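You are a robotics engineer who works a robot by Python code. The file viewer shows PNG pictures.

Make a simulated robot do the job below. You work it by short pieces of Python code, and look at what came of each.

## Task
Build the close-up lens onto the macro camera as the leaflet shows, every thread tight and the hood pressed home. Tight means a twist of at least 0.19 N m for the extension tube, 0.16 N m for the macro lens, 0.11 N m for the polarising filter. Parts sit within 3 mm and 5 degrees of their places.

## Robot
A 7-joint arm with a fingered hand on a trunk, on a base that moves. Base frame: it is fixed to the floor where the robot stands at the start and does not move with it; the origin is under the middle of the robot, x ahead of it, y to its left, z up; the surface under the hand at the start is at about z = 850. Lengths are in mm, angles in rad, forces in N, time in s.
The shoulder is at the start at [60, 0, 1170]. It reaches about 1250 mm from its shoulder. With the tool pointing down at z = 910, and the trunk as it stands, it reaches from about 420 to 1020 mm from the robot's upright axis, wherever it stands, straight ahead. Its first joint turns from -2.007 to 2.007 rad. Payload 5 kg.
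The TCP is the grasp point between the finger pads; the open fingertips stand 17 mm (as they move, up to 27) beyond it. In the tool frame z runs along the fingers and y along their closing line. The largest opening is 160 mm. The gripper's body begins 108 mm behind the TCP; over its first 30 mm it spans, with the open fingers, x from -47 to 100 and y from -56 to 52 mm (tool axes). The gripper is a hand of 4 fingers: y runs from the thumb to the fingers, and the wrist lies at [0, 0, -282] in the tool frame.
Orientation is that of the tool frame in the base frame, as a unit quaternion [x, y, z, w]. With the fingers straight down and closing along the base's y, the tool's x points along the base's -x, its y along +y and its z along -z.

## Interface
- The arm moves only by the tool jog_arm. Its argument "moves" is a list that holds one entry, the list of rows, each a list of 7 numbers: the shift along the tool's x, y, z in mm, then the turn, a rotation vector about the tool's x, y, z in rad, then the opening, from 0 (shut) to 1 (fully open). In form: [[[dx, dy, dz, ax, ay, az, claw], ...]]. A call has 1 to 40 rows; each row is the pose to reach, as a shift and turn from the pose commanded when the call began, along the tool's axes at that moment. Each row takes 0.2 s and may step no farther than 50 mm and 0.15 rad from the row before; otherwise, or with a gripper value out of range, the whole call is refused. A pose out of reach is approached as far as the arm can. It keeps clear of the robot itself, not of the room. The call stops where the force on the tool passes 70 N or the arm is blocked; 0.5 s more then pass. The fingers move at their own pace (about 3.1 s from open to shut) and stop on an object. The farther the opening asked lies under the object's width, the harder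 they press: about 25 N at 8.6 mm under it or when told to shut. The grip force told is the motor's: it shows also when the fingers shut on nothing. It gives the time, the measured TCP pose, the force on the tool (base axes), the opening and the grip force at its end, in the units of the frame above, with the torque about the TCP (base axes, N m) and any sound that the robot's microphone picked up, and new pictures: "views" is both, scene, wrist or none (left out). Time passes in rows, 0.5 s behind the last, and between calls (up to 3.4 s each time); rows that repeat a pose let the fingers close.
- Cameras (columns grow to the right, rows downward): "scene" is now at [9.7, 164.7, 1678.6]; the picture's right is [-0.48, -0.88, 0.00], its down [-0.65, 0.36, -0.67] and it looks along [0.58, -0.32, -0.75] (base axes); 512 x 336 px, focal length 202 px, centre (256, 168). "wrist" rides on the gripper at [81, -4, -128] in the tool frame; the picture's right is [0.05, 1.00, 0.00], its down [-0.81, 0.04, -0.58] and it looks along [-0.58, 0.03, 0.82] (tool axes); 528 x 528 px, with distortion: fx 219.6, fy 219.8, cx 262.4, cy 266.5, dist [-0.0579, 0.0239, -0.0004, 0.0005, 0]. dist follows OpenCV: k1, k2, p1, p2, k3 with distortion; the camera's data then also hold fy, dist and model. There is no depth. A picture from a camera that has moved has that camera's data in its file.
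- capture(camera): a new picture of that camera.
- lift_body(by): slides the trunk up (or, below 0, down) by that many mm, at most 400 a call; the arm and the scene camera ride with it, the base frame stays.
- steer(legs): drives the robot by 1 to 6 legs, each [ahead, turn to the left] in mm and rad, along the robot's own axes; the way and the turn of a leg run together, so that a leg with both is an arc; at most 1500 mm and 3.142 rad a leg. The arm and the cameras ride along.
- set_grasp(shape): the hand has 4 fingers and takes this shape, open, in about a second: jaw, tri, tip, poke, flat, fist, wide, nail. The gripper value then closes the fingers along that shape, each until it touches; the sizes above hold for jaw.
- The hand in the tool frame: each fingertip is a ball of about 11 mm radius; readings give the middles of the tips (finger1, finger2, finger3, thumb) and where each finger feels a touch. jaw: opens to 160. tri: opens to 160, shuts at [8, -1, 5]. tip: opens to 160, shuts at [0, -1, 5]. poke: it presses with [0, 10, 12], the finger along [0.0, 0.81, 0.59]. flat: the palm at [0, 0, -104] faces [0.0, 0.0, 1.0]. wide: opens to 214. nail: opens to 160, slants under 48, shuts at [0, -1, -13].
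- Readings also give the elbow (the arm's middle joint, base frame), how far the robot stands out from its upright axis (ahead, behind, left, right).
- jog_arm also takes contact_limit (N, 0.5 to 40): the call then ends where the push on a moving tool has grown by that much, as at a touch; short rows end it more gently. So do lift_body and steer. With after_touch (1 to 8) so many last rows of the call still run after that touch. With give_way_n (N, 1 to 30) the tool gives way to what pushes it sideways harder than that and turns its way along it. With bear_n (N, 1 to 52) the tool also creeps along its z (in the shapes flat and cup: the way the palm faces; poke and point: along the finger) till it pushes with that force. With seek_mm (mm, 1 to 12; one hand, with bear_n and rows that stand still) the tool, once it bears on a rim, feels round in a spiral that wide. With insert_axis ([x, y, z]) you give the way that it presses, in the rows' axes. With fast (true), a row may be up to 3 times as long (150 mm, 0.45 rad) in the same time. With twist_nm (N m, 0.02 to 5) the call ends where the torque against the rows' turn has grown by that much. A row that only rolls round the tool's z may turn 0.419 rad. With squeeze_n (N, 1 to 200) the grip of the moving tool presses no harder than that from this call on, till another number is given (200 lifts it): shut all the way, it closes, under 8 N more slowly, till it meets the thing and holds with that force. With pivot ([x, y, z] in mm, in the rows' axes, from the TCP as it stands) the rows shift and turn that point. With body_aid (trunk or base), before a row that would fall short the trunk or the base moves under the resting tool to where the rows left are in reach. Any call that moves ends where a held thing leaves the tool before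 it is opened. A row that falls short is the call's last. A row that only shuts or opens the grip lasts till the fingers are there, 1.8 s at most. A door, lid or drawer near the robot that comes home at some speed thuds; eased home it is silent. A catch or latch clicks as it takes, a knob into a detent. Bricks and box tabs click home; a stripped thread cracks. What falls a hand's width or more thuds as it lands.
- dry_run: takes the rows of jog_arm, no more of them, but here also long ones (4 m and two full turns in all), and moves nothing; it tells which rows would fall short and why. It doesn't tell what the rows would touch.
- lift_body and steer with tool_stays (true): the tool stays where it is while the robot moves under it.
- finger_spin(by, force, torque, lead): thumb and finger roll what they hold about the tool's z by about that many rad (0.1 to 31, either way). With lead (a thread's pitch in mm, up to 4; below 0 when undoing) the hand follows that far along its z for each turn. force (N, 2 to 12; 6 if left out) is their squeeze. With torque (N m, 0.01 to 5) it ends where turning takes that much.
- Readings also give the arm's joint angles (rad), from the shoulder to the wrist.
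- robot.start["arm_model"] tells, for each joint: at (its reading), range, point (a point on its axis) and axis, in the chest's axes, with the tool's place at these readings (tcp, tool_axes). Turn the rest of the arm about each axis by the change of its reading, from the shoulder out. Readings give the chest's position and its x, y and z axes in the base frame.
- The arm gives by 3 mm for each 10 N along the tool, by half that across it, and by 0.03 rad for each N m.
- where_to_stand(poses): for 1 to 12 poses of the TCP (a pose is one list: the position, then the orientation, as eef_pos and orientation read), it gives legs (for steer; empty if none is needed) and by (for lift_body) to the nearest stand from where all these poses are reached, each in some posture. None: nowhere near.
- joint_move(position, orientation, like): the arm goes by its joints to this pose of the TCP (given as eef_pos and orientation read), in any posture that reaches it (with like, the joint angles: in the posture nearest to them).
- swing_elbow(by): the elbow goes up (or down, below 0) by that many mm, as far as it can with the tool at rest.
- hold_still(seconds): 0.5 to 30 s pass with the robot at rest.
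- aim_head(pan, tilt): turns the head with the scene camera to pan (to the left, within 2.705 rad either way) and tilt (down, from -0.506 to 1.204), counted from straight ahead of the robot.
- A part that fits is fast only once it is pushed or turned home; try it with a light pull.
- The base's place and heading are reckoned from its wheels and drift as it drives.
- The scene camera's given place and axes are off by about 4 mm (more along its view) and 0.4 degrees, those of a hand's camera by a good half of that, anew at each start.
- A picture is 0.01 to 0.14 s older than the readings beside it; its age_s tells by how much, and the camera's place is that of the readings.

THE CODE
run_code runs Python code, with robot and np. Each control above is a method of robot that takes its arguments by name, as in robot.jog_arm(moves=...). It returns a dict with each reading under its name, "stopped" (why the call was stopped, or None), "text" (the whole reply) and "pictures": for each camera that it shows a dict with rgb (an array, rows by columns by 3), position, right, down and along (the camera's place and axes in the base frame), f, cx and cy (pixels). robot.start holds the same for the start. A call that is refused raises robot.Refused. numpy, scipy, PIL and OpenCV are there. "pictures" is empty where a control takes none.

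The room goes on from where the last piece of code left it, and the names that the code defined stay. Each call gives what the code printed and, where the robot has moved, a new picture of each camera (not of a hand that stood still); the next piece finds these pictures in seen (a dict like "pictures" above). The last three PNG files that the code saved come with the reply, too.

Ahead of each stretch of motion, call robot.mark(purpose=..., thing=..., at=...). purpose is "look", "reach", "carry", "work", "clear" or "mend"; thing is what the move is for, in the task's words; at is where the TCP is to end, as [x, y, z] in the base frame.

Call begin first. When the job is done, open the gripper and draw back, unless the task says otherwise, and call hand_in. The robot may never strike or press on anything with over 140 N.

Request:
begin()

```text
The code runs in /workdir/runs/start0.
t: 0.0
eef_pos: [546.2, -331.9, 1182.9]
orientation: [0.0, 1.0, 0.001, 0.0]
ft_force: [-0.5, 0.3, -0.9]
moment: [-0.01, 0.04, 0.03]
width: 159.9
gripper_force: 0.0
shape: jaw
fingertips: [[29.3, 89.7, 7.3], [0.2, 89.8, 7.0], [-29.6, 90.2, 6.3], [0.7, -91.3, 3.3]]
joint angles: [0.831, 0.25, 0.272, 1.822, -0.073, 1.079, -2.101]
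elbow: [180.8, -112.3, 1643.7]
trunk travel left (down, up): [-525.0, 465.0]
robot x, y, heading: [-0.8, 3.2, 0.0]
stands out: [610.0, 310.0, 350.0, 440.0]
chest position: [-0.0, -0.6, 1169.8]
chest axes: [[1.0, 0.0, -0.0001], [0.0, 1.0, 0.0001], [0.0001, -0.0001, 1.0]]
head pan, tilt: [-0.504, 0.841]
at 0 s; pictures: scene, wrist
```

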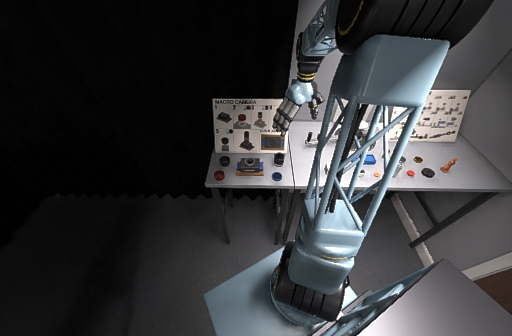

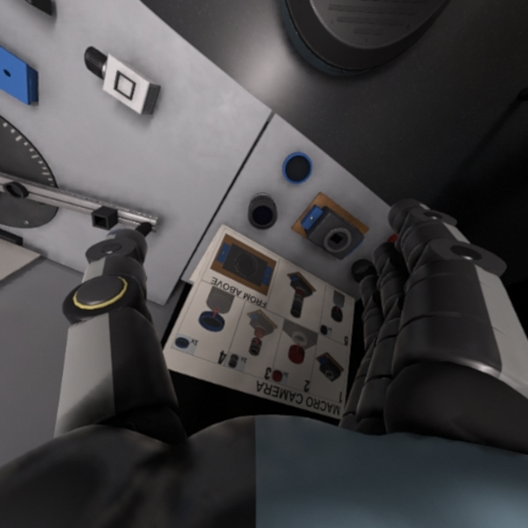

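```python
from PIL import Image
import cv2, json
s=robot.start
print(s.keys())
for k,v in s['pictures'].items():
    print(k,{a:(b if a!='rgb' else b.shape) for a,b in v.items()})
print(s['arm_model'])
def crop(p,box,sc,name,rot=0):
    im=Image.fromarray(p['rgb'] if isinstance(p,dict) else p).crop(box)
    im=im.resize((int(im.width*sc),int(im.height*sc)),Image.BICUBIC)
    if rot: im=im.rotate(rot,expand=True)
    im.save(name)
crop(s['pictures']['scene'],(195,85,315,200),8,'a.png')
crop(s['pictures']['wrist'],(150,130,420,430),4,'b.png',180)
```

```text
dict_keys(['stopped', 'text', 't', 'eef_pos', 'orientation', 'ft_force', 'moment', 'width', 'gripper_force', 'shape', 'fingertips', 'joint angles', 'elbow', 'trunk travel left (down, up)', 'robot x, y, heading', 'stands out', 'chest position', 'chest axes', 'head pan, tilt', 'pictures', 'arm_model'])
scene {'position': array([   9.7,  164.7, 1678.6]), 'right': array([-0.4835, -0.8754,  0.    ]), 'down': array([-0.6522,  0.3602, -0.6669]), 'along': array([ 0.5838, -0.3224, -0.7451]), 'f': 202.3, 'cx': 256.0, 'cy': 168.0, 'age_s': 0.093, 'rgb': (336, 512, 3)}
wrist {'position': array([ 464. , -334.7, 1310.3]), 'right': array([-0.0519,  0.9987,  0.0018]), 'down': array([0.8154, 0.0414, 0.5775]), 'along': array([ 0.5767,  0.0315, -0.8164]), 'f': 219.6, 'cx': 262.4, 'cy': 266.5, 'fy': 219.8, 'dist': array([-0.0579,  0.0239, -0.0004,  0.0005,  0.    ]), 'model': 'radial', 'age_s': 0.098, 'rgb': (528, 528, 3)}
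{'at': [0.83078, 0.24993, 0.27245, 1.82247, -0.07418, 1.07914, -2.10207], 'range': [[-1.95477, 1.95477], [-0.31416, 2.70526], [-2.56563, 2.56563], [0.03491, 2.56563], [-2.86234, 2.86234], [-2.00713, 2.00713], [-3.00197, 3.00197]], 'point': [[59.9, 0.1, -99.9], [59.9, 0.1, 0.1], [84.9, -27.3, 145.2], [178.9, -113.0, 473.5], [306.9, -191.9, 441.9], [545.2, -331.7, 294.0], [545.2, -331.7, 224.0]], 'axis': [[0.0001, -0.0001, -1.0], [0.7385, 0.6743, 0.0], [0.1667, -0.1826, 0.969], [0.5354, 0.842, 0.0665], [0.7604, -0.4462, -0.4719], [0.5067, 0.8621, 0.0012], [0.0008, 0.0009, -1.0]], 'slides': [False, False, False, False, False, False, False], 'tcp': [545.4, -331.5, 12.3], 'tool_axes': [[-1.0, 0.0, -0.0008], [0.0, 1.0, 0.0009], [0.0008, 0.0009, -1.0]]}
at 0 s; pictures: a.png, b.png
```

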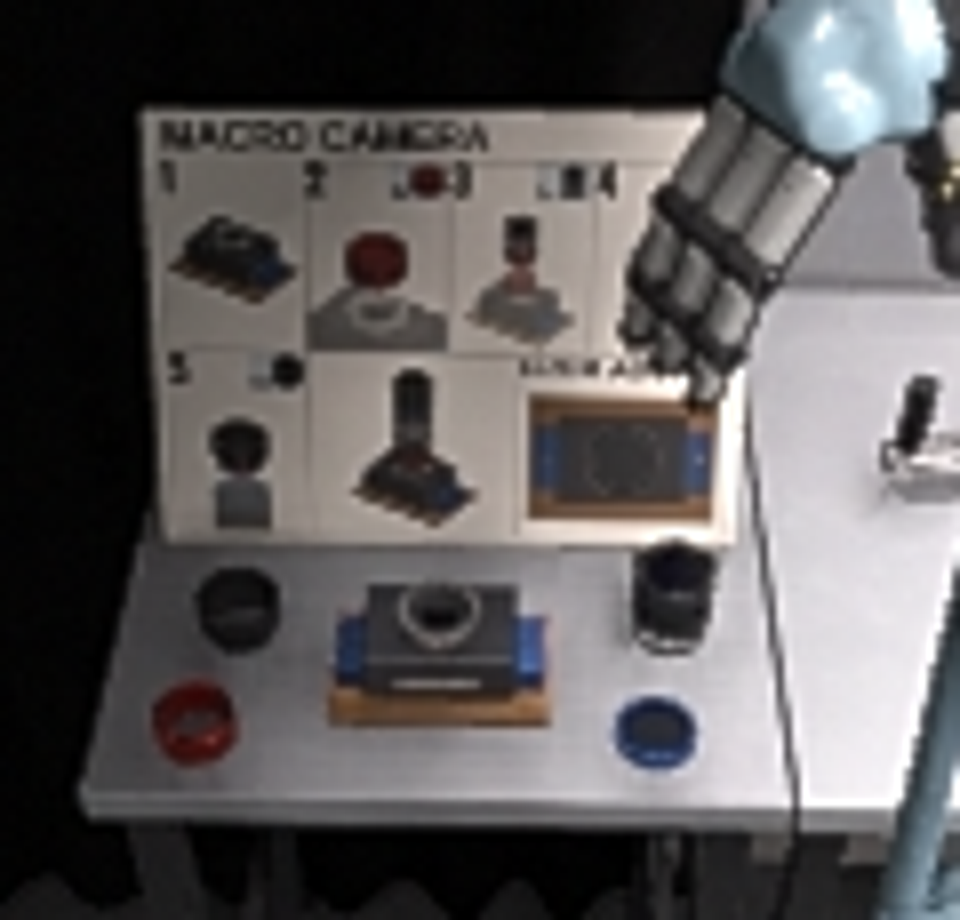

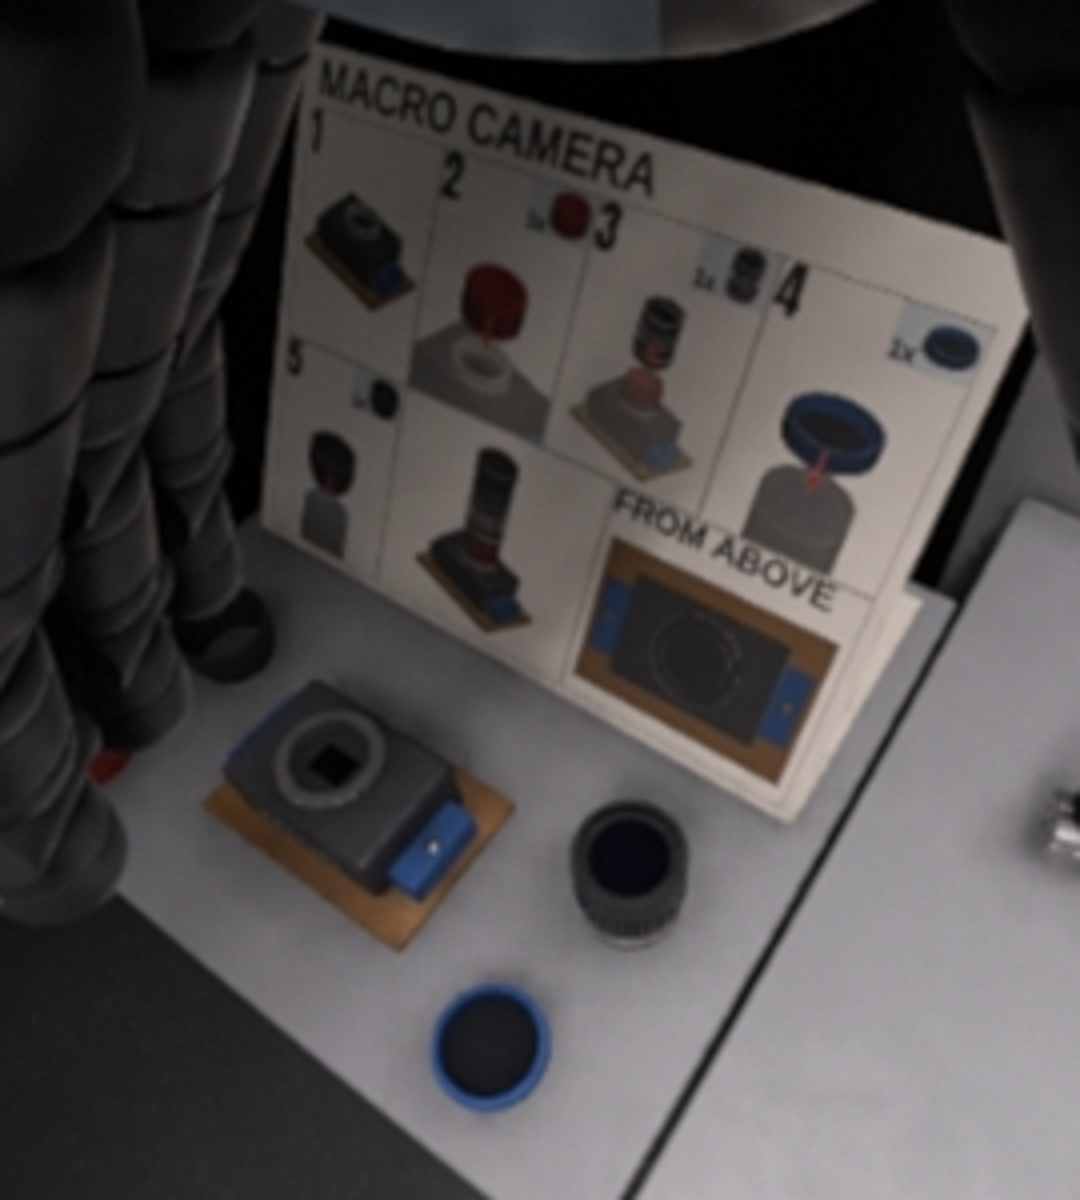

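```python
from scipy.spatial.transform import Rotation as Rot
def Kd(p):
    K=np.array([[p['f'],0,p['cx']],[0,p.get('fy',p['f']),p['cy']],[0,0,1.]])
    return K,np.array(p.get('dist',np.zeros(5)),float)
def Rc(p): return np.array([p['right'],p['down'],p['along']],float).T
def ray(p,uv):
    K,d=Kd(p)
    n=cv2.undistortPoints(np.array(uv,float).reshape(-1,1,2),K,d).reshape(-1,2)
    r=np.c_[n,np.ones(len(n))]@Rc(p).T
    return r/np.linalg.norm(r,axis=1)[:,None]
def onz(p,uv,z):
    r=ray(p,uv); o=np.array(p['position'],float)
    return o+r*((z-o[2])/r[:,2])[:,None]
def proj(p,P):
    K,d=Kd(p)
    q=(np.array(P,float).reshape(-1,3)-p['position'])@Rc(p)
    return cv2.projectPoints(q,np.zeros(3),np.zeros(3),K,d)[0].reshape(-1,2)
def tri(obs):
    A=np.zeros((3,3));b=np.zeros(3)
    for p,uv in obs:
        r=ray(p,uv)[0];M=np.eye(3)-np.outer(r,r);A+=M;b+=M@p['position']
    X=np.linalg.solve(A,b)
    return X,[np.round(proj(p,X)[0]-uv,1) for p,uv in obs]
def avg(cam,n=6):
    ps=[robot.capture(camera=cam)['pictures'][cam] for i in range(n)]
    p=dict(ps[-1]);p['rgb']=np.mean([q['rgb'].astype(float) for q in ps],0).round().astype(np.uint8)
    return p
S0=avg('scene');W0=avg('wrist')
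sc=lambda x,y:(195+x/8-.5,85+y/8-.5)
wc=lambda x,y:(420-x/4-.5,430-y/4-.5)
for n,a,b in [('mount',(440,612),(330,757)),('filter',(656,730),(490,1045)),('lens',(674,568),(630,855)),('board FR',(551,724),(400,948)),('board FL',(329,724),(203,803)),('leaflet BR',(735,545),(785,826)),('leaflet TL',(143,108),(312,45))]:
    print(n,tri([(S0,sc(*a)),(W0,wc(*b))]))
for n,a in [('tube',(195,715)),('hood',(238,600)),('tableFL',(82,795)),('tableFR',(795,812)),('leaf BL',(163,543))]:
    print(n,onz(S0,sc(*a),850),onz(S0,sc(*a),875))
crop(S0,(200,145,300,190),12,'a.png')
crop(W0,(230,140,420,300),6,'b.png',180)
```

```text
mount (array([ 676.93774926, -164.9122724 ,  902.88114598]), [array([0.1, 0.1]), array([0.1, 0.4])])
filter (array([ 550.7077376 , -260.48475857,  856.45510222]), [array([0.5, 0.3]), array([0.8, 1.4])])
lens (array([ 633.5021944 , -324.35641007,  903.26418111]), [array([0.5, 0.4]), array([0.8, 1.6])])
board FR (array([ 596.39778336, -205.85711389,  847.07609298]), [array([0.2, 0.2]), array([0.3, 0.7])])
board FL (array([670.29162373, -75.1513839 , 847.46527154]), [array([-0.1, -0.1]), array([-0.1, -0.2])])
leaflet BR (array([ 675.8393856 , -410.19609699,  850.329903  ]), [array([0.4, 0.2]), array([0.6, 1. ])])
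leaflet TL (array([1023.78943758, -122.12490366, 1109.20932331]), [array([-0. , -0.2]), array([ 0.1, -0.6])])
tube [[7.18119467e+02 7.17192419e-01 8.50000000e+02]] [[696.74547854   5.66477894 875.        ]]
hood [[803.64284523 -66.57143432 850.        ]] [[779.68849919 -59.59365752 875.        ]]
tableFL [[690.41251511  89.50847751 850.        ]] [[669.87448364  91.77710902 875.        ]]
tableFR [[ 458.02024419 -303.18794522  850.        ]] [[ 444.4938067  -289.07112331  875.        ]]
leaf BL [[884.73900225 -41.09451892 850.        ]] [[858.33787377 -34.88541564 875.        ]]
at 0 s; pictures: a.png, b.png
```

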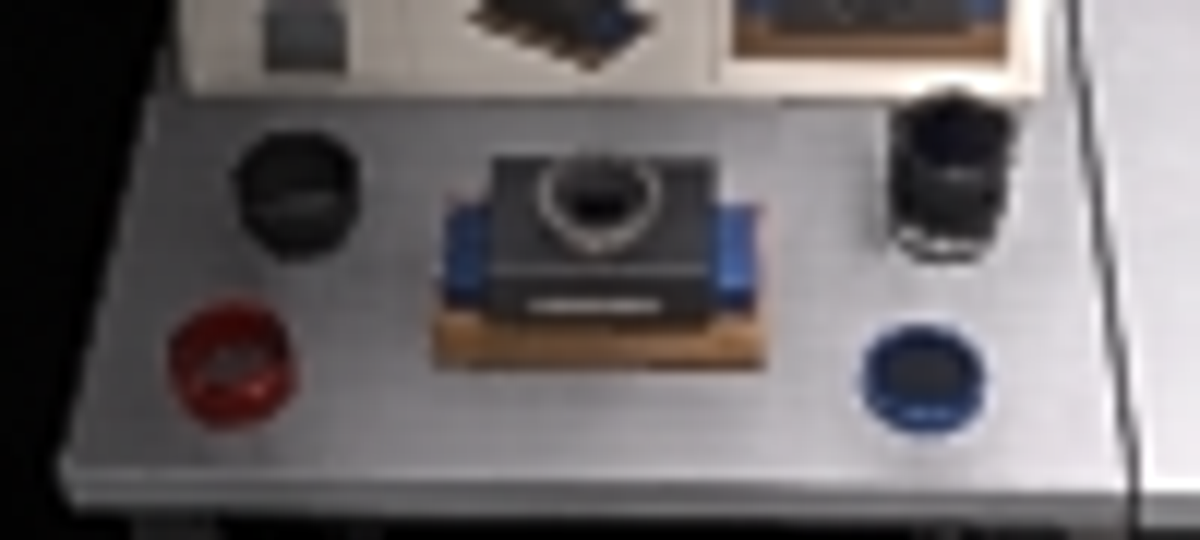

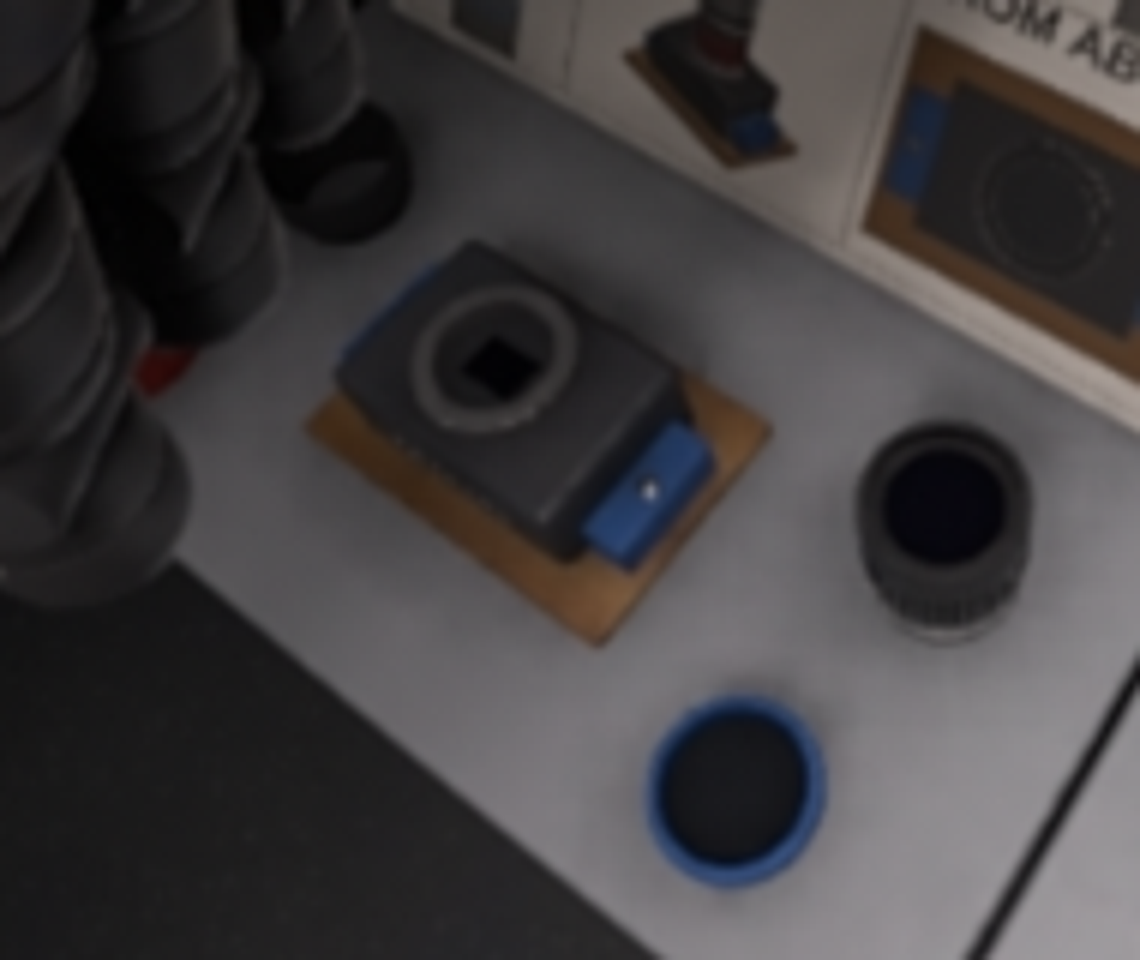

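```python
LOG=[];PICS={}
cur=dict(robot.start)
def Rtool(yaw):  # tool down, yaw = turn about base z from the start attitude
    return Rot.from_euler('z',yaw)*Rot.from_quat([0,1,0,0])
def pose(r=None):
    r=r or cur
    return np.array(r['eef_pos'],float),Rot.from_quat(r['orientation'])
def yaw_of(R):
    y=R.as_matrix()[:,1];return np.arctan2(-y[0],y[1])
def show(r):
    print(r['text'])
def upd(r,pr=True):
    global cur
    cur=r;LOG.append({k:v for k,v in r.items() if k!='pictures'})
    if pr: show(r)
    return r
claw=1.0
def path(pts,R1=None,c1=None,vmax=40,wmax=0.12,nmin=3,cfrac=(0,1),rfrac=(0,1)):
    """smooth rows through points (corner-rounded), eased at both ends"""
    p0,R0=pose();R1=R0 if R1 is None else R1;c1=claw if c1 is None else c1
    P=np.array([p0]+[np.array(p,float) for p in pts])
    for it in range(3):
        if len(P)>2:
            Q=[P[0]]
            for i in range(len(P)-1):
                a,b=P[i],P[i+1]
                if i>0:Q.append(.75*a+.25*b)
                if i<len(P)-2:Q.append(.25*a+.75*b)
            Q.append(P[-1]);P=np.array(Q)
    L=np.r_[0,np.cumsum(np.linalg.norm(np.diff(P,axis=0),axis=1))]+np.arange(len(P))*1e-9
    rv=(R0.inv()*R1).as_rotvec()
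    n=int(max(nmin,np.ceil(1.5*L[-1]/vmax),np.ceil(1.5*np.linalg.norm(rv)/wmax/(rfrac[1]-rfrac[0]))))
    rows=[]
    sm=lambda t:(lambda x:x*x*(3-2*x))(np.clip(t,0,1))
    for i in range(1,n+1):
        t=i/n;s_=sm(t)
        p=np.array([np.interp(s_*L[-1],L,P[:,k]) for k in range(3)])
        c=claw+(c1-claw)*np.clip((t-cfrac[0])/(cfrac[1]-cfrac[0]),0,1)
        rows.append([*R0.inv().apply(p-p0),*(rv*sm((t-rfrac[0])/(rfrac[1]-rfrac[0]))),c])
    return [[float(x) for x in r] for r in rows]
def jog(rows,pr=True,**kw):
    global claw
    r=robot.jog_arm(moves=[[[float(x) for x in q] for q in rows]],**kw);claw=rows[-1][6]
    return upd(r,pr)
def snap(name,n=5,cam='wrist'):
    p=avg(cam,n);p['tcp'],p['R']=pose();p['tips']=cur.get('fingertips');PICS[name]=p;return p
W0['tcp'],W0['R']=pose();PICS['W0']=W0
rows=path([[650,-140,1015]],Rtool(0),1.0)
print(robot.dry_run(moves=[rows])['text'])
robot.mark(purpose='reach',thing='extension tube',at=[650,-140,1015])
jog(rows)
W1=snap('W1')
crop(W1,(0,0,528,528),2.4,'a.png',180)
```

```text
every row is in reach
fingertips at the last pose, as now bent (base frame): [[619.0, -50.0, 1007.0], [649.0, -50.0, 1007.0], [679.0, -50.0, 1007.0], [649.0, -232.0, 1010.0]]
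t: 2.7
eef_pos: [651.0, -139.0, 1013.3]
orientation: [0.0, 1.0, 0.0, 0.0]
ft_force: [-0.3, 0.3, 0.6]
moment: [-0.02, -0.02, 0.01]
width: 159.9
gripper_force: 0.1
shape: jaw
fingertips: [[30.3, 90.0, 6.1], [0.1, 90.4, 6.4], [-30.0, 89.9, 5.8], [0.7, -91.3, 3.3]]
joint angles: [0.476, 0.471, 0.305, 1.929, -0.197, 0.77, -1.63]
elbow: [299.8, -109.0, 1597.5]
joints allow a turn about the tool's z of: [5.76, -2.094]
trunk travel left (down, up): [-525.0, 465.0]
robot x, y, heading: [-0.8, 3.2, 0.0]
stands out: [707.0, 310.0, 350.0, 350.0]
chest position: [-0.1, -0.4, 1169.8]
chest axes: [[1.0, 0.0, 0.0], [0.0, 1.0, -0.0001], [0.0, 0.0001, 1.0]]
head pan, tilt: [-0.504, 0.841]
at 3 s; pictures: scene, wrist, a.png
```

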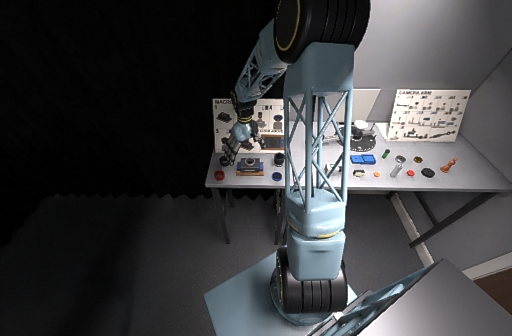

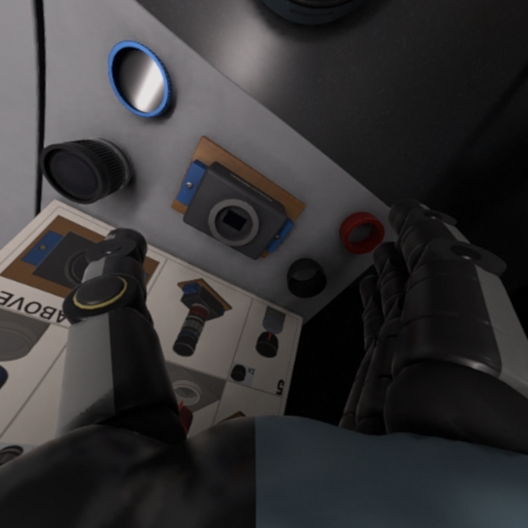

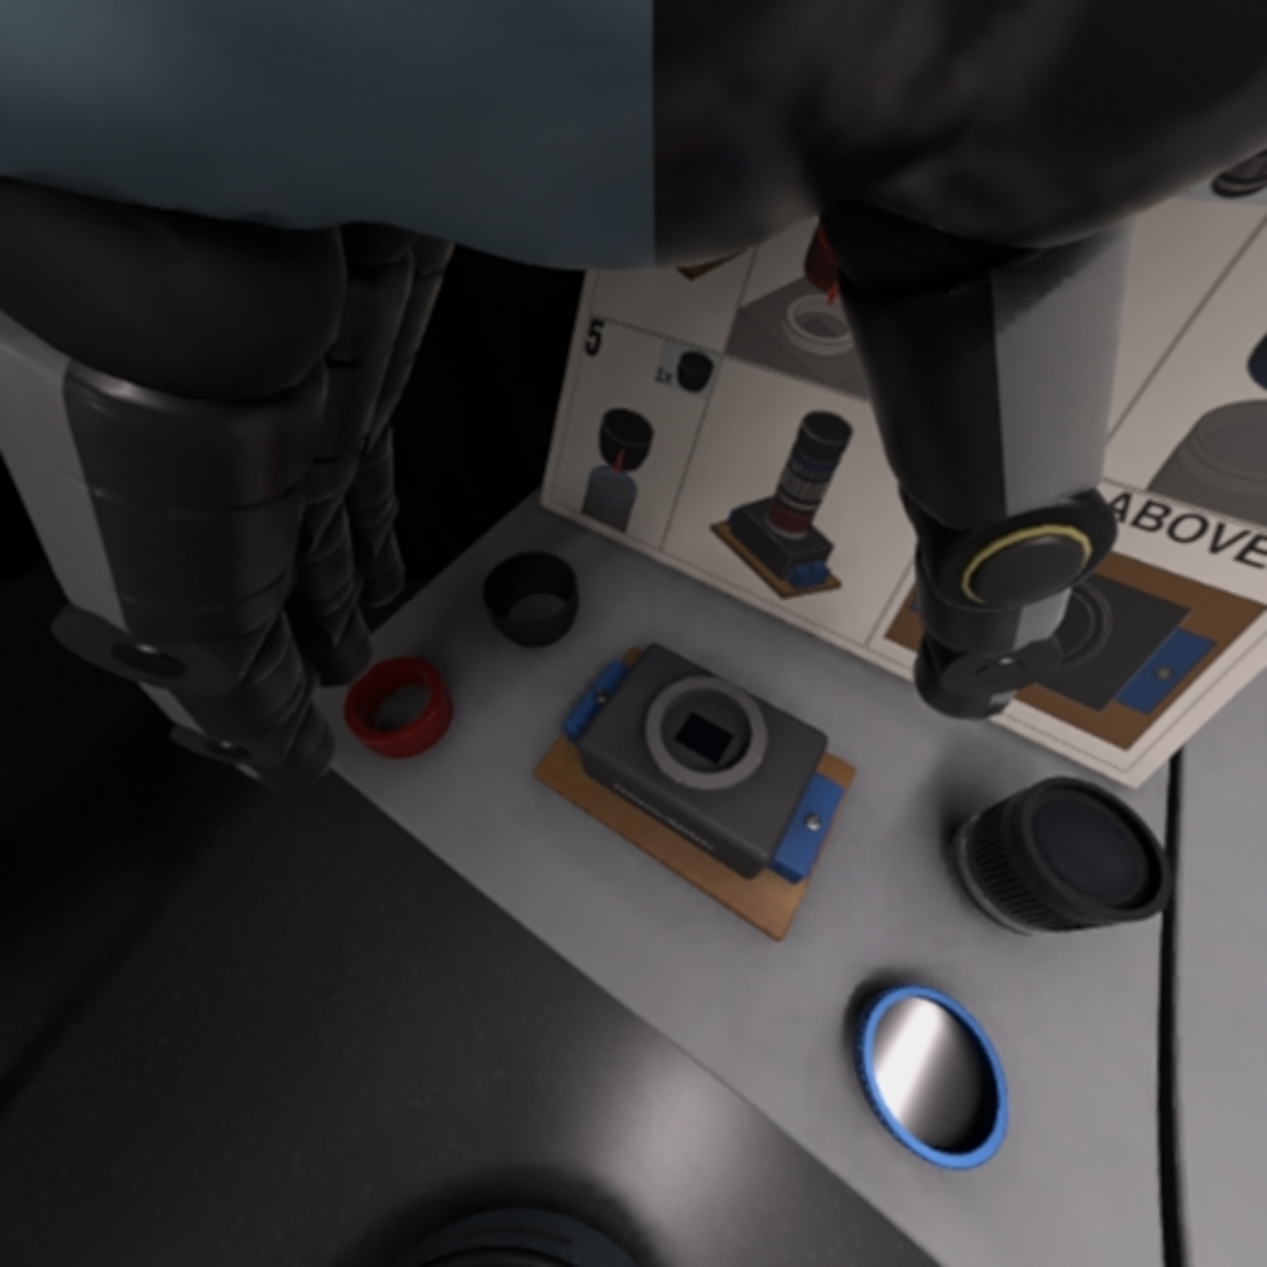

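```python
W1=snap('W1',12)
def enh(rgb,g=0.6,gain=1.0):
    return (np.clip(gain*(rgb/255.)**g,0,1)*255).astype(np.uint8)
def circ(c,r,n=90,a0=0,a1=2*np.pi):
    a=np.linspace(a0,a1,n);return np.c_[c[0]+r*np.cos(a),c[1]+r*np.sin(a),np.full(n,c[2])]
def view(p,ctr,half,sc_=8,curves=(),g=0.6,gain=1.1,pts=(),grid=True):
    x0,y0=int(round(ctr[0]-half)),int(round(ctr[1]-half))
    im=Image.fromarray(enh(p['rgb'],g,gain)).crop((x0,y0,x0+2*half,y0+2*half)).resize((2*half*sc_,)*2,Image.BICUBIC)
    a=np.array(im)
    f=lambda uv:((np.array(uv)-[x0,y0]+.5)*sc_)
    for C in curves:
        for q in f(proj(p,C)): cv2.circle(a,(int(q[0]),int(q[1])),1,(0,255,0),-1)
    for q in pts:
        q=f(q);cv2.circle(a,(int(q[0]),int(q[1])),1,(255,255,0),-1)
    if grid:
        for x in range((x0//10+1)*10,x0+2*half,10):
            X=int((x-x0+.5)*sc_);cv2.line(a,(X,0),(X,6),(255,255,0),1);cv2.putText(a,str(x),(X-12,18),0,0.4,(255,255,0))
        for y in range((y0//10+1)*10,y0+2*half,10):
            Y=int((y-y0+.5)*sc_);cv2.line(a,(0,Y),(6,Y),(255,255,0),1);cv2.putText(a,str(y),(8,Y+4),0,0.4,(255,255,0))
    return a
def sheet(ims,name,cols=2):
    h=max(i.shape[0] for i in ims);w=max(i.shape[1] for i in ims);rows=(len(ims)+cols-1)//cols
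    A=np.zeros((rows*h,cols*w,3),np.uint8)
    for k,i in enumerate(ims):A[k//cols*h:k//cols*h+i.shape[0],k%cols*w:k%cols*w+i.shape[1]]=i
    Image.fromarray(A).save(name)
sheet([view(W1,(234,222),35,9),view(W1,(362,233),35,9),view(W1,(306,278),35,9),view(W1,(140,78),45,7)],'a.png')
sheet([view(W1,(85,170),52,6),view(W0,(262,210),26,12),view(W0,(337,240),26,12),view(W0,(297,168),26,12)],'b.png')
sheet([view(W1,(198,315),50,10,g=0.7)[::-1,::-1]],'c.png',1)
```

```text
at 3 s; pictures: a.png, b.png, c.png
```

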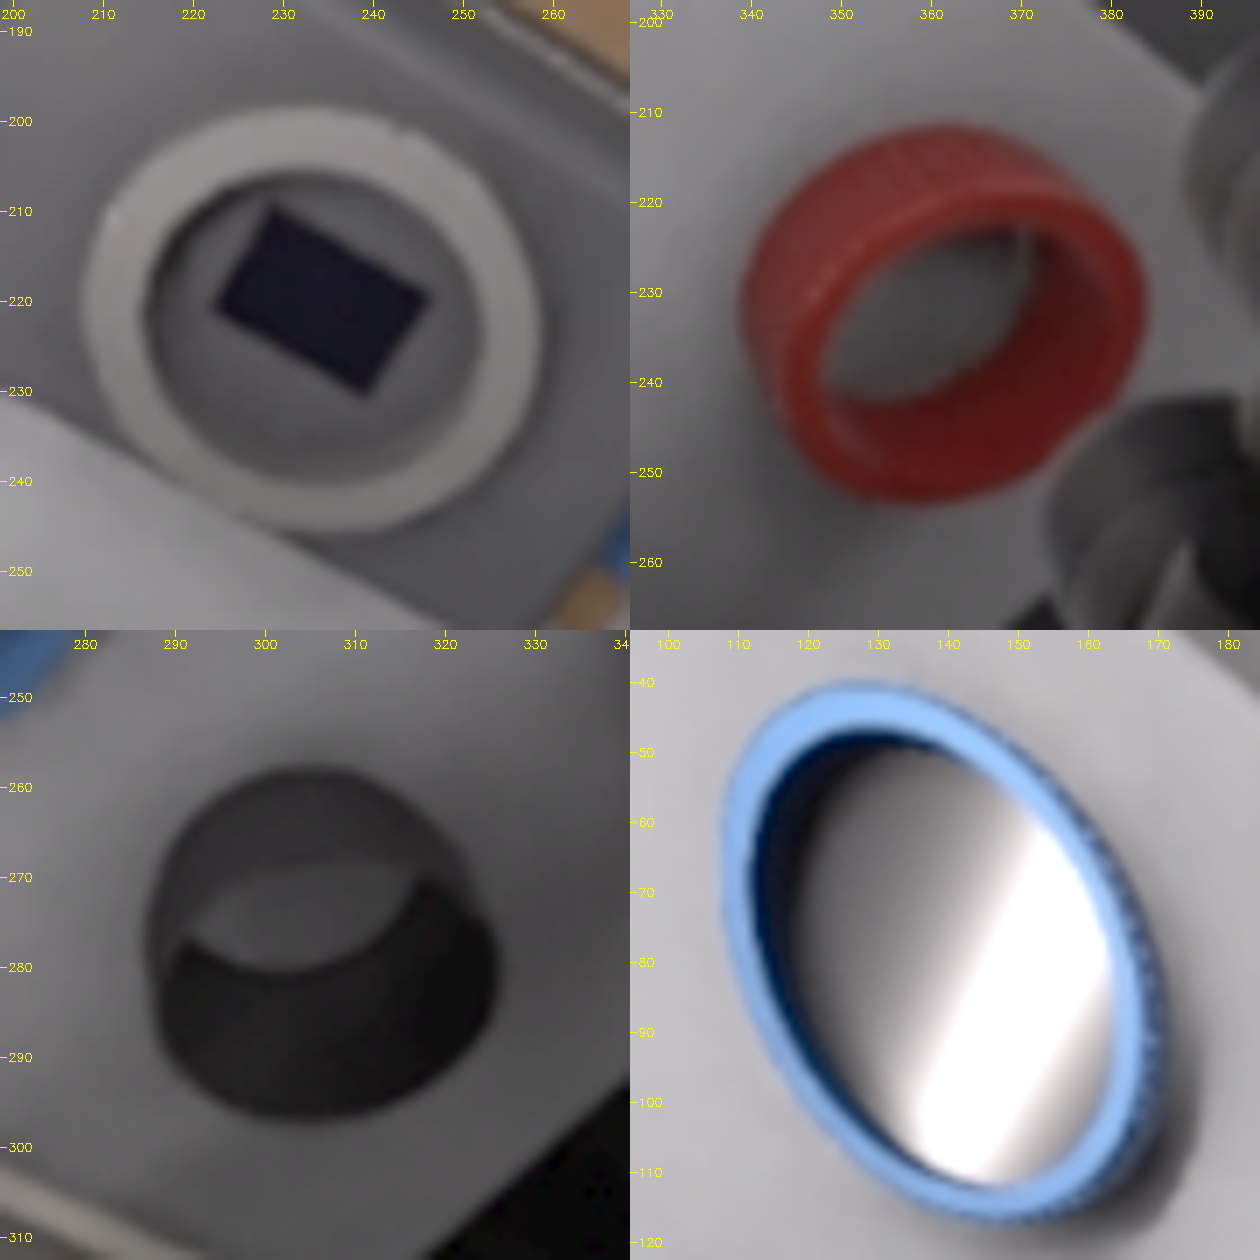

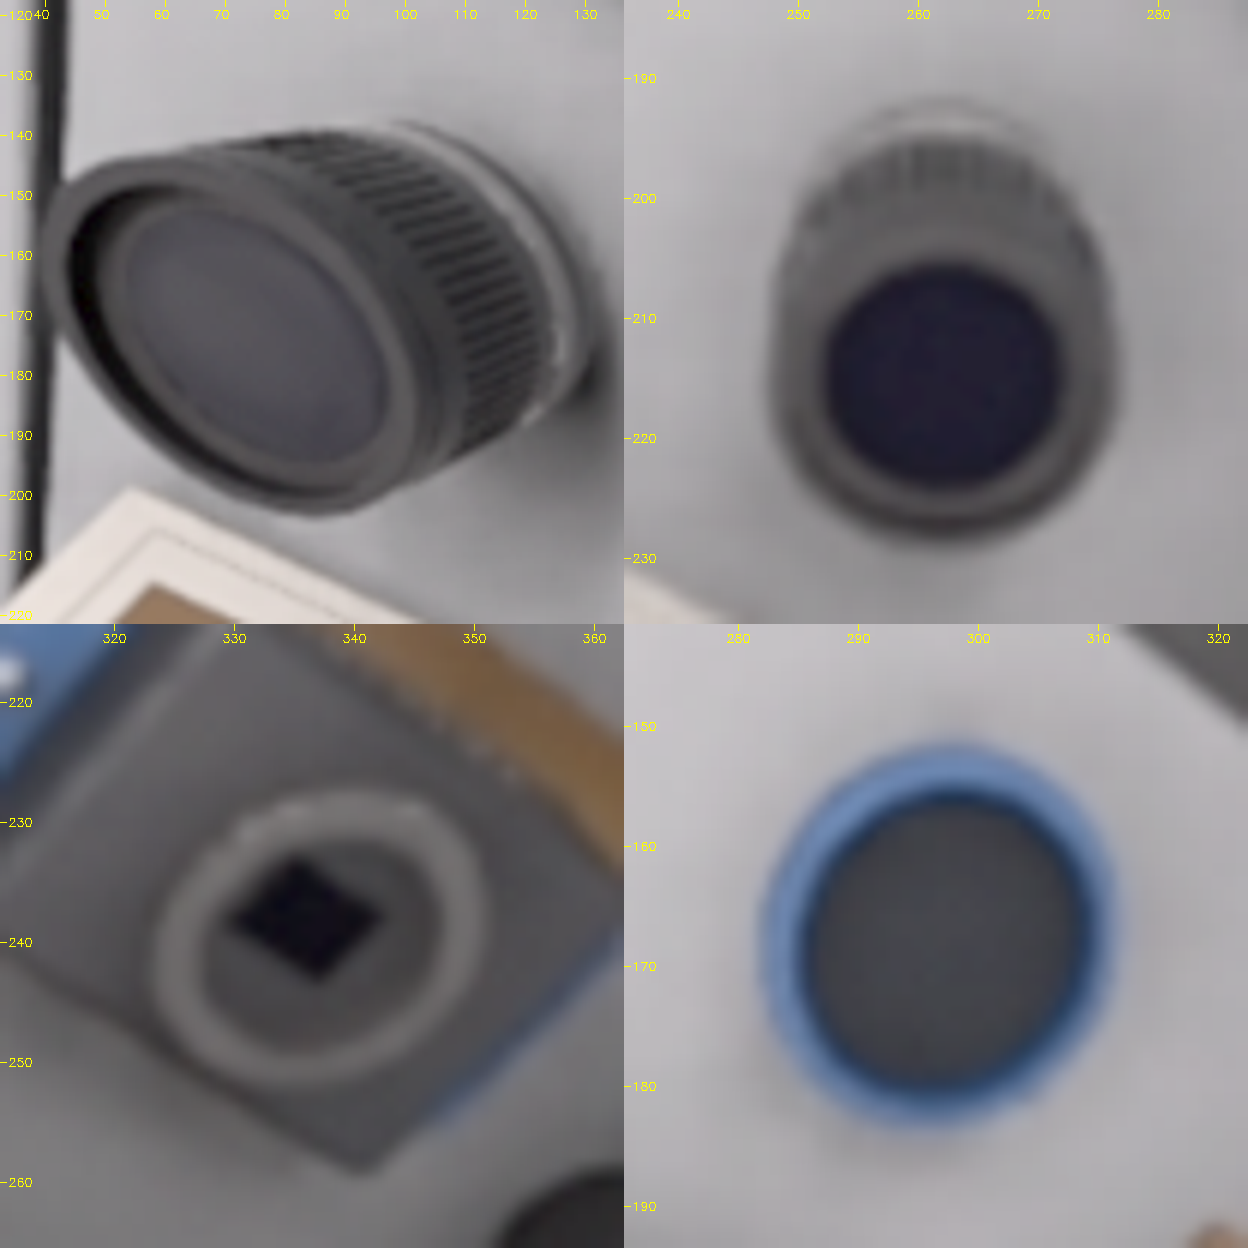

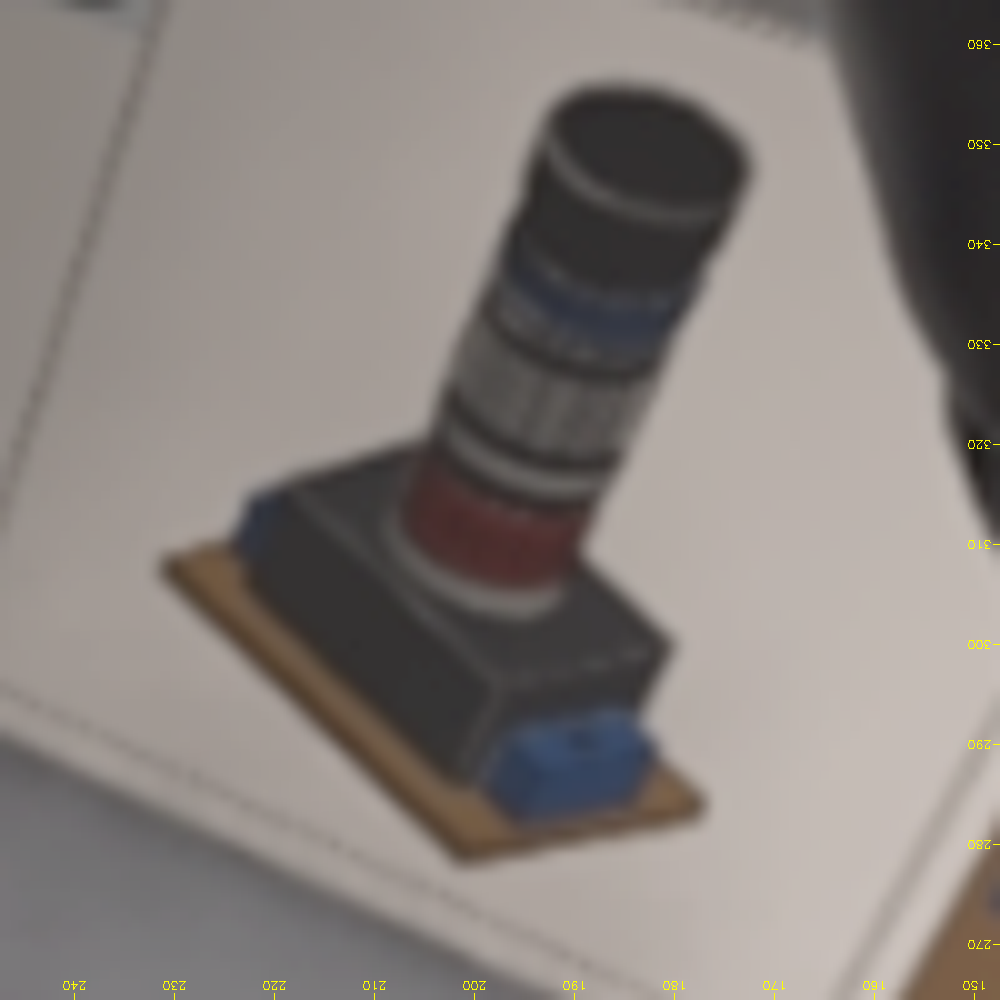

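```python
from scipy.ndimage import map_coordinates,gaussian_filter
from scipy.optimize import least_squares
def chan(p,kind):
    a=p['rgb'].astype(float)
    if kind=='gray': return a.mean(2)
    if kind=='red': return a[...,0]-.5*(a[...,1]+a[...,2])
    if kind=='blue': return a[...,2]-a[...,0]
    if kind=='b': return a[...,2]
    if kind=='r': return a[...,0]
    if kind=='g': return a[...,1]
def edges(p,c,r,sign,kind='gray',w=2.5,arcs=((0,360),),step=5,thr=2):
    """sign +1: brighter outward"""
    I=gaussian_filter(chan(p,kind),0.5);out=[]
    for a0,a1 in arcs:
        for a in np.radians(np.arange(a0,a1,step)):
            e=np.array([np.cos(a),np.sin(a),0]);t=np.array([-e[1],e[0],0])
            q,q2,q3=proj(p,[c+r*e,c+r*e+t*.1,c+(r+.1)*e])
            T=(q2-q)/np.linalg.norm(q2-q);N=np.array([T[1],-T[0]]);N*=np.sign(N@(q3-q))
            s_=np.arange(-w-.5,w+.51,.1)
            v=np.mean([map_coordinates(I,[(q[1]+s_*N[1]+k*T[1]),(q[0]+s_*N[0]+k*T[0])],order=3,prefilter=False) for k in(-.7,0,.7)],0)
            g=np.gradient(v,.1);g=np.abs(g) if sign==0 else g*sign
            i=np.argmax(g[5:-5])+5
            if g[i]>thr and 5<i<len(s_)-6: out.append(q+s_[i]*N)
    return np.array(out)
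def cres(p,uv,c,r):
    X=onz(p,uv,c[2]);d=X[:,:2]-c[:2];n=np.linalg.norm(d,axis=1)
    Y=X.copy();Y[:,:2]=c[:2]+d/n[:,None]*r
    T=Y.copy();T[:,0]-=d[:,1]/n*.1;T[:,1]+=d[:,0]/n*.1
    q=proj(p,Y);t=proj(p,T)-q;t/=np.linalg.norm(t,axis=1)[:,None]
    e=uv-q
    return e[:,0]*t[:,1]-e[:,1]*t[:,0]
def fitc(specs,c,r,fixz=False,fixr=False,it=3,w=3):
    c=np.array(c,float)
    for k in range(it):
        E=[(s_[0],edges(s_[0],c,r,s_[1],s_[2],w=w if k==0 else 1.5,arcs=s_[3] if len(s_)>3 else ((0,360),))) for s_ in specs]
        def f(x):
            cc=np.array([x[0],x[1],c[2] if fixz else x[2]])
            return np.concatenate([cres(p,uv,cc,r if fixr else x[3]) for p,uv in E])
        o=least_squares(f,[*c,r],loss='soft_l1',f_scale=.3)
        c=np.array([o.x[0],o.x[1],c[2] if fixz else o.x[2]]);r=r if fixr else o.x[3]
    print('c',c.round(2),'r',round(r,2),'rms',np.sqrt(np.mean(o.fun**2)).round(2),[len(e[1]) for e in E])
    return c,r,E
for n,a,b in [('mount',(337.3,239.7),(233,222.7)),('filter',(296.7,167.8),(138.5,80)),('lens',(262,215.5),(73,175))]:
    print(n,tri([(W0,a),(W1,b)]))
X=tri([(W0,(337.3,239.7)),(W1,(233,222.7))])[0]
cm,rm,E=fitc([(W0,1,'gray'),(W1,1,'gray')],X,21)
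cm2,rm2,E2=fitc([(W0,-1,'gray'),(W1,-1,'gray')],X,28)
X=tri([(W0,(296.7,167.8)),(W1,(138.5,80))])[0]
cf,rf,E3=fitc([(W0,1,'b'),(W1,1,'blue')],X,24)
sheet([view(W1,(234,222),35,9,[circ(cm,rm),circ(cm2,rm2)],pts=E[1][1]),view(W0,(337,240),26,12,[circ(cm,rm),circ(cm2,rm2)]),view(W1,(140,78),45,7,[circ(cf,rf)]),view(W0,(297,168),26,12,[circ(cf,rf)])],'a.png')
```

```text
mount (array([ 670.48356419, -169.55573576,  914.03337612]), [array([-0.1,  0.6]), array([ 0.2, -1.1])])
filter (array([ 546.06337719, -264.69727841,  866.08310642]), [array([-0.1,  0.3]), array([ 0.1, -0.5])])
lens (array([ 625.07629887, -326.59706624,  917.42730621]), [array([-0.1,  0.6]), array([ 0.1, -1.1])])
c [ 672.55 -169.37  914.66] r 21.13 rms 0.52 [72, 72]
c [ 672.48 -169.49  913.38] r 28.08 rms 0.56 [72, 69]
c [ 547.84 -264.08  868.5 ] r 24.08 rms 0.52 [72, 72]
at 3 s; pictures: a.png
```

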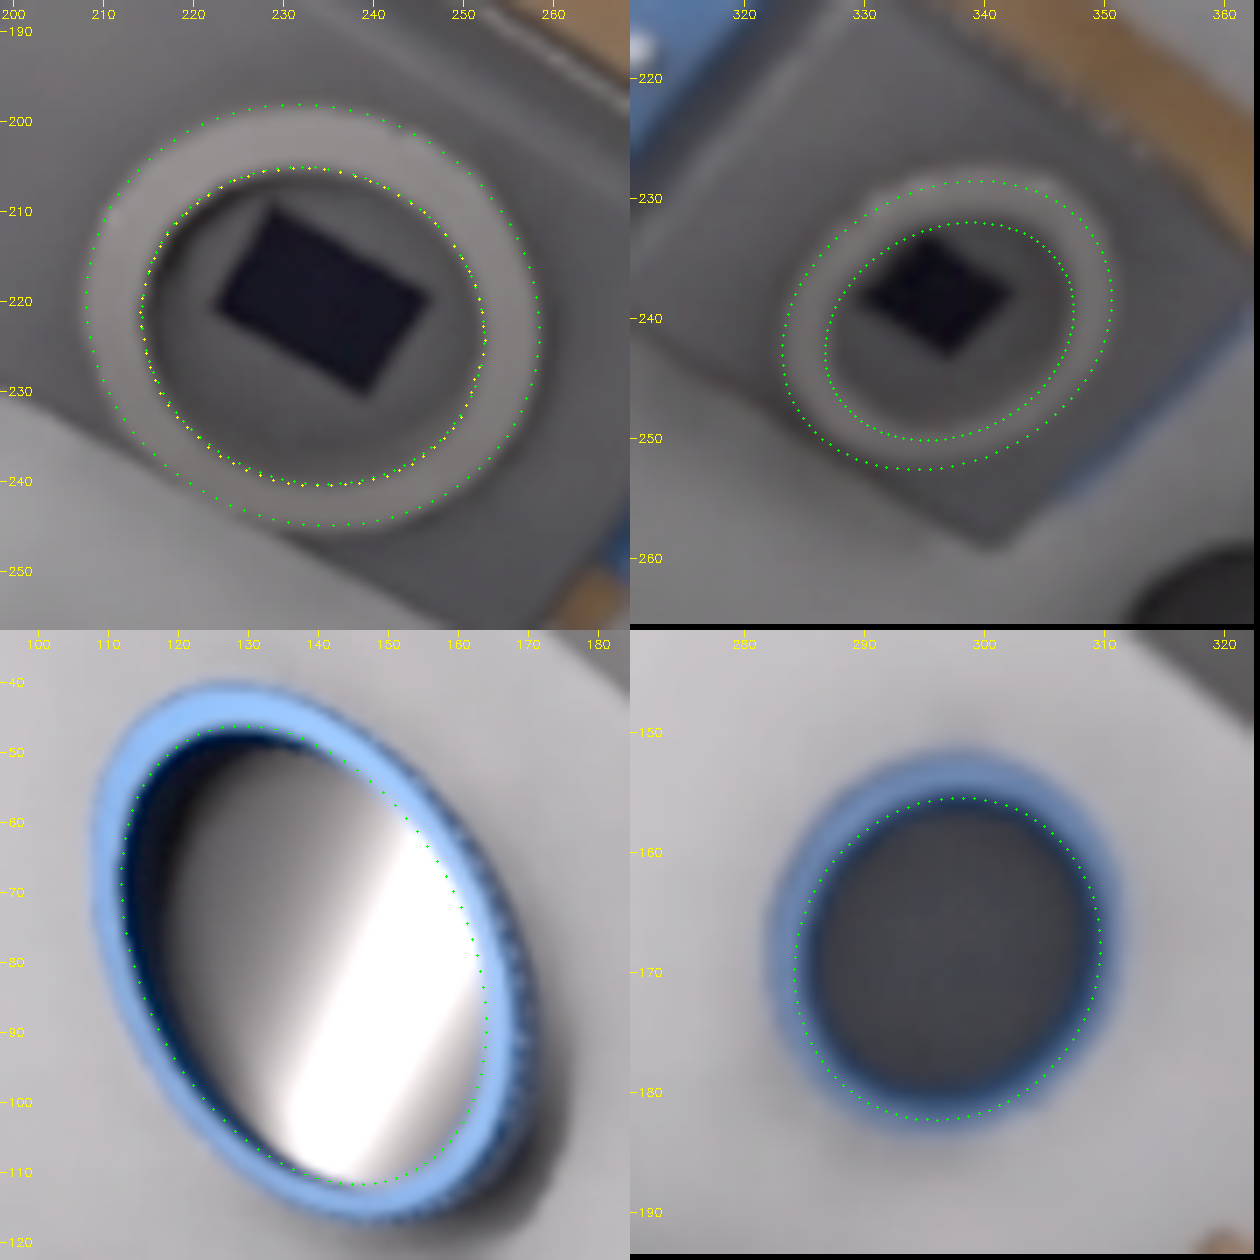

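```python
print(tri([(S0,sc(195,712)),(W1,(364.3,236.3))]))
for z in (872,876,880):
    X=onz(W1,(364.3,236.3),z)[0]
    ct,rt,E=fitc([(W1,-1,'red',((-90,60),))],X,26,fixz=True)
ims=[]
for z,h in ((876,20),(880,24)):
    X=onz(W1,(364.3,236.3),z)[0];print(X)
    ims.append(view(W1,(362,233),35,9,[circ(X,26),circ(X,21),circ(X-[0,0,h],26),circ(X*[1,1,0]+[0,0,850],19)]))
for z in (880,884):
    X=onz(W1,(306.8,283),z)[0];print(X)
    ims.append(view(W1,(306,278),35,9,[circ(X,29),circ(X*[1,1,0]+[0,0,850],27)]))
sheet(ims,'a.png')
print(tri([(W0,(320.2,217.6-0.)),(W1,(189.3,185.3))]))
for n,a,b in [('boardFR',(420-598/6-.5,300-646/6-.5),(528-780/2.4-.5,528-940/2.4-.5)),('boardFL',(420-305/6-.5,300-428/6-.5),(528-534/2.4-.5,528-773/2.4-.5)),('leafBR',wc(785,826),(54.5,198.5))]:
    print(n,tri([(W0,a),(W1,b)]))
```

```text
(array([700.31505941,   4.55636801, 873.95902346]), [array([-0., -0.]), array([-0.1, -0.2])])
c [701.53   4.77 872.  ] r 28.24 rms 0.21 [30]
c [699.5   2.6 876. ] r 27.86 rms 0.21 [30]
c [6.9759e+02 4.0000e-01 8.8000e+02] r 27.41 rms 0.21 [30]
[699.55430311   3.59256989 876.        ]
[697.58968315   1.39057034 880.        ]
[781.67415098 -62.79851753 880.        ]
[778.42186689 -64.01752951 884.        ]
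(array([ 629.82927693, -213.48883614,  909.41653903]), [array([-0.6,  2.2]), array([ 0.6, -4.2])])
boardFR (array([ 592.04387712, -208.91633749,  855.28285152]), [array([-0.2,  0.4]), array([ 0.3, -0.8])])
boardFL (array([667.62415293, -79.48972611, 854.35702779]), [array([-0.2,  0.5]), array([ 0.3, -0.9])])
leafBR (array([ 669.44751472, -409.74380286,  862.33513272]), [array([-0.1,  0.7]), array([ 0. , -1.1])])
at 3 s; pictures: a.png
```

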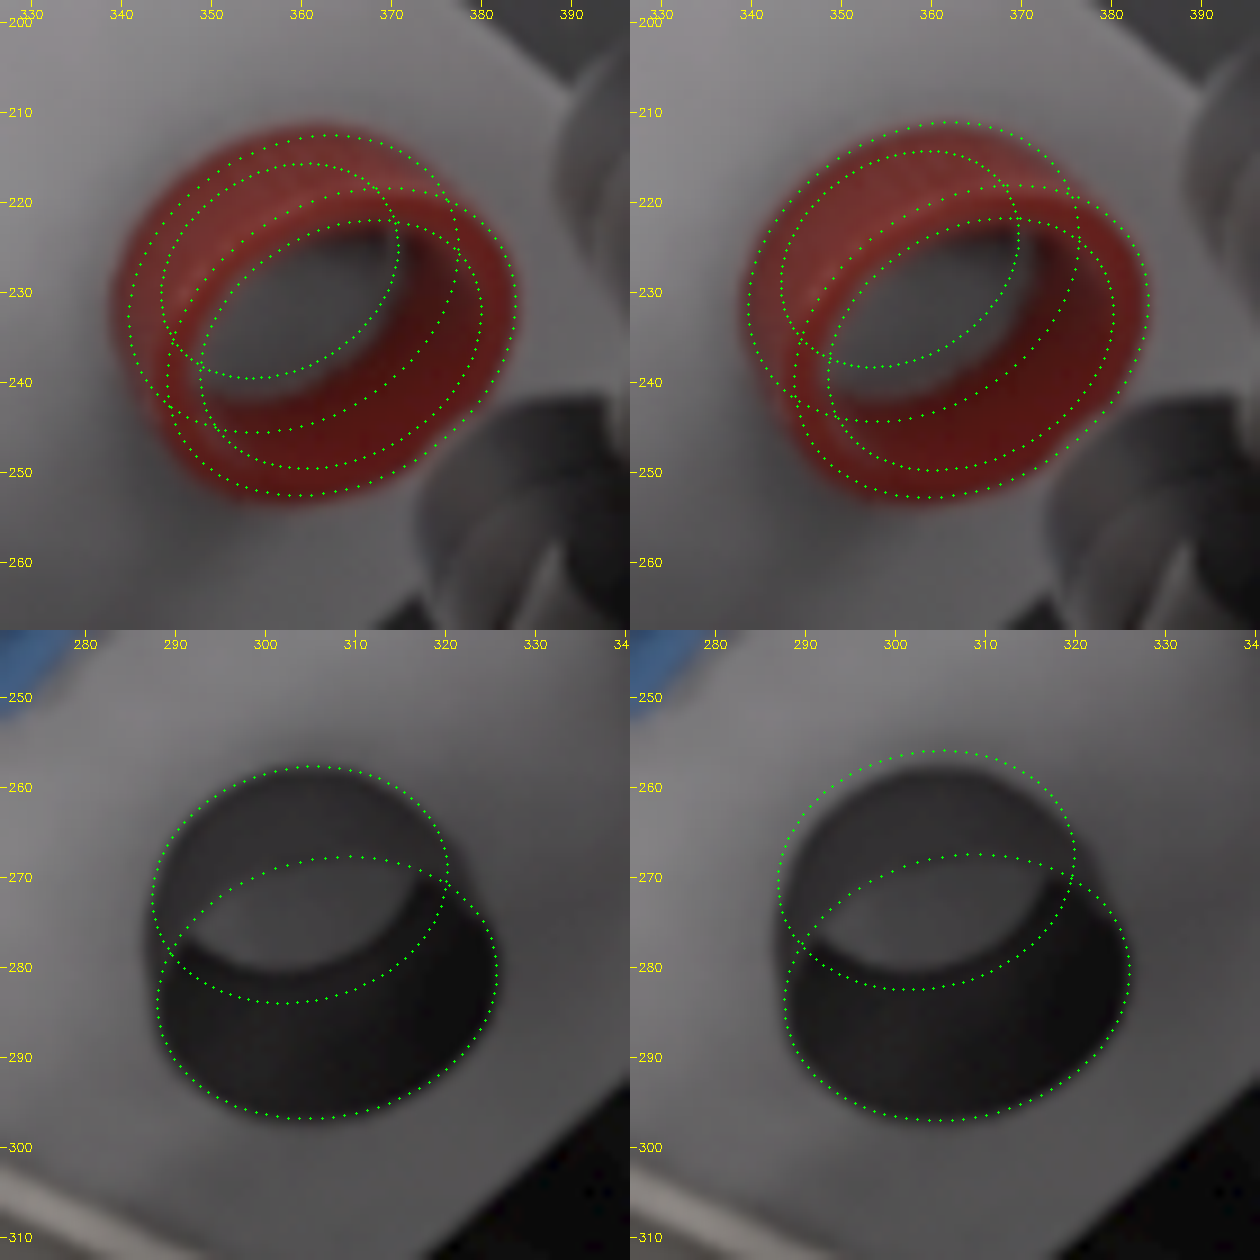

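```python
rows=path([[695,-10,985],[699,3,918]],Rtool(0),0.56,vmax=35)
robot.mark(purpose='reach',thing='extension tube',at=[699,3,918])
jog(rows)
W2=snap('W2',10)
crop(enh(W2['rgb'],0.7),(0,0,528,528),2.4,'a.png',0)
```

```text
t: 5.0
eef_pos: [697.3, 3.5, 918.1]
orientation: [0.0, 1.0, 0.0, 0.0]
ft_force: [-0.6, 0.5, -1.0]
moment: [-0.02, -0.02, -0.01]
width: 95.4
gripper_force: 0.1
shape: jaw
fingertips: [[29.7, 56.3, 5.9], [0.0, 56.1, 6.1], [-30.3, 56.1, 6.2], [0.4, -59.8, 4.1]]
joint angles: [0.206, 0.653, 0.274, 1.874, -0.272, 0.651, -1.339]
elbow: [390.7, -59.4, 1540.9]
joints allow a turn about the tool's z of: [5.411, -2.269]
trunk travel left (down, up): [-525.0, 465.0]
robot x, y, heading: [-0.8, 3.2, 0.0]
stands out: [761.0, 310.0, 350.0, 350.0]
chest position: [-0.1, -0.5, 1169.8]
chest axes: [[1.0, 0.0001, 0.0], [-0.0001, 1.0, 0.0], [0.0, 0.0, 1.0]]
head pan, tilt: [-0.504, 0.841]
at 5 s; pictures: scene, wrist, a.png
```

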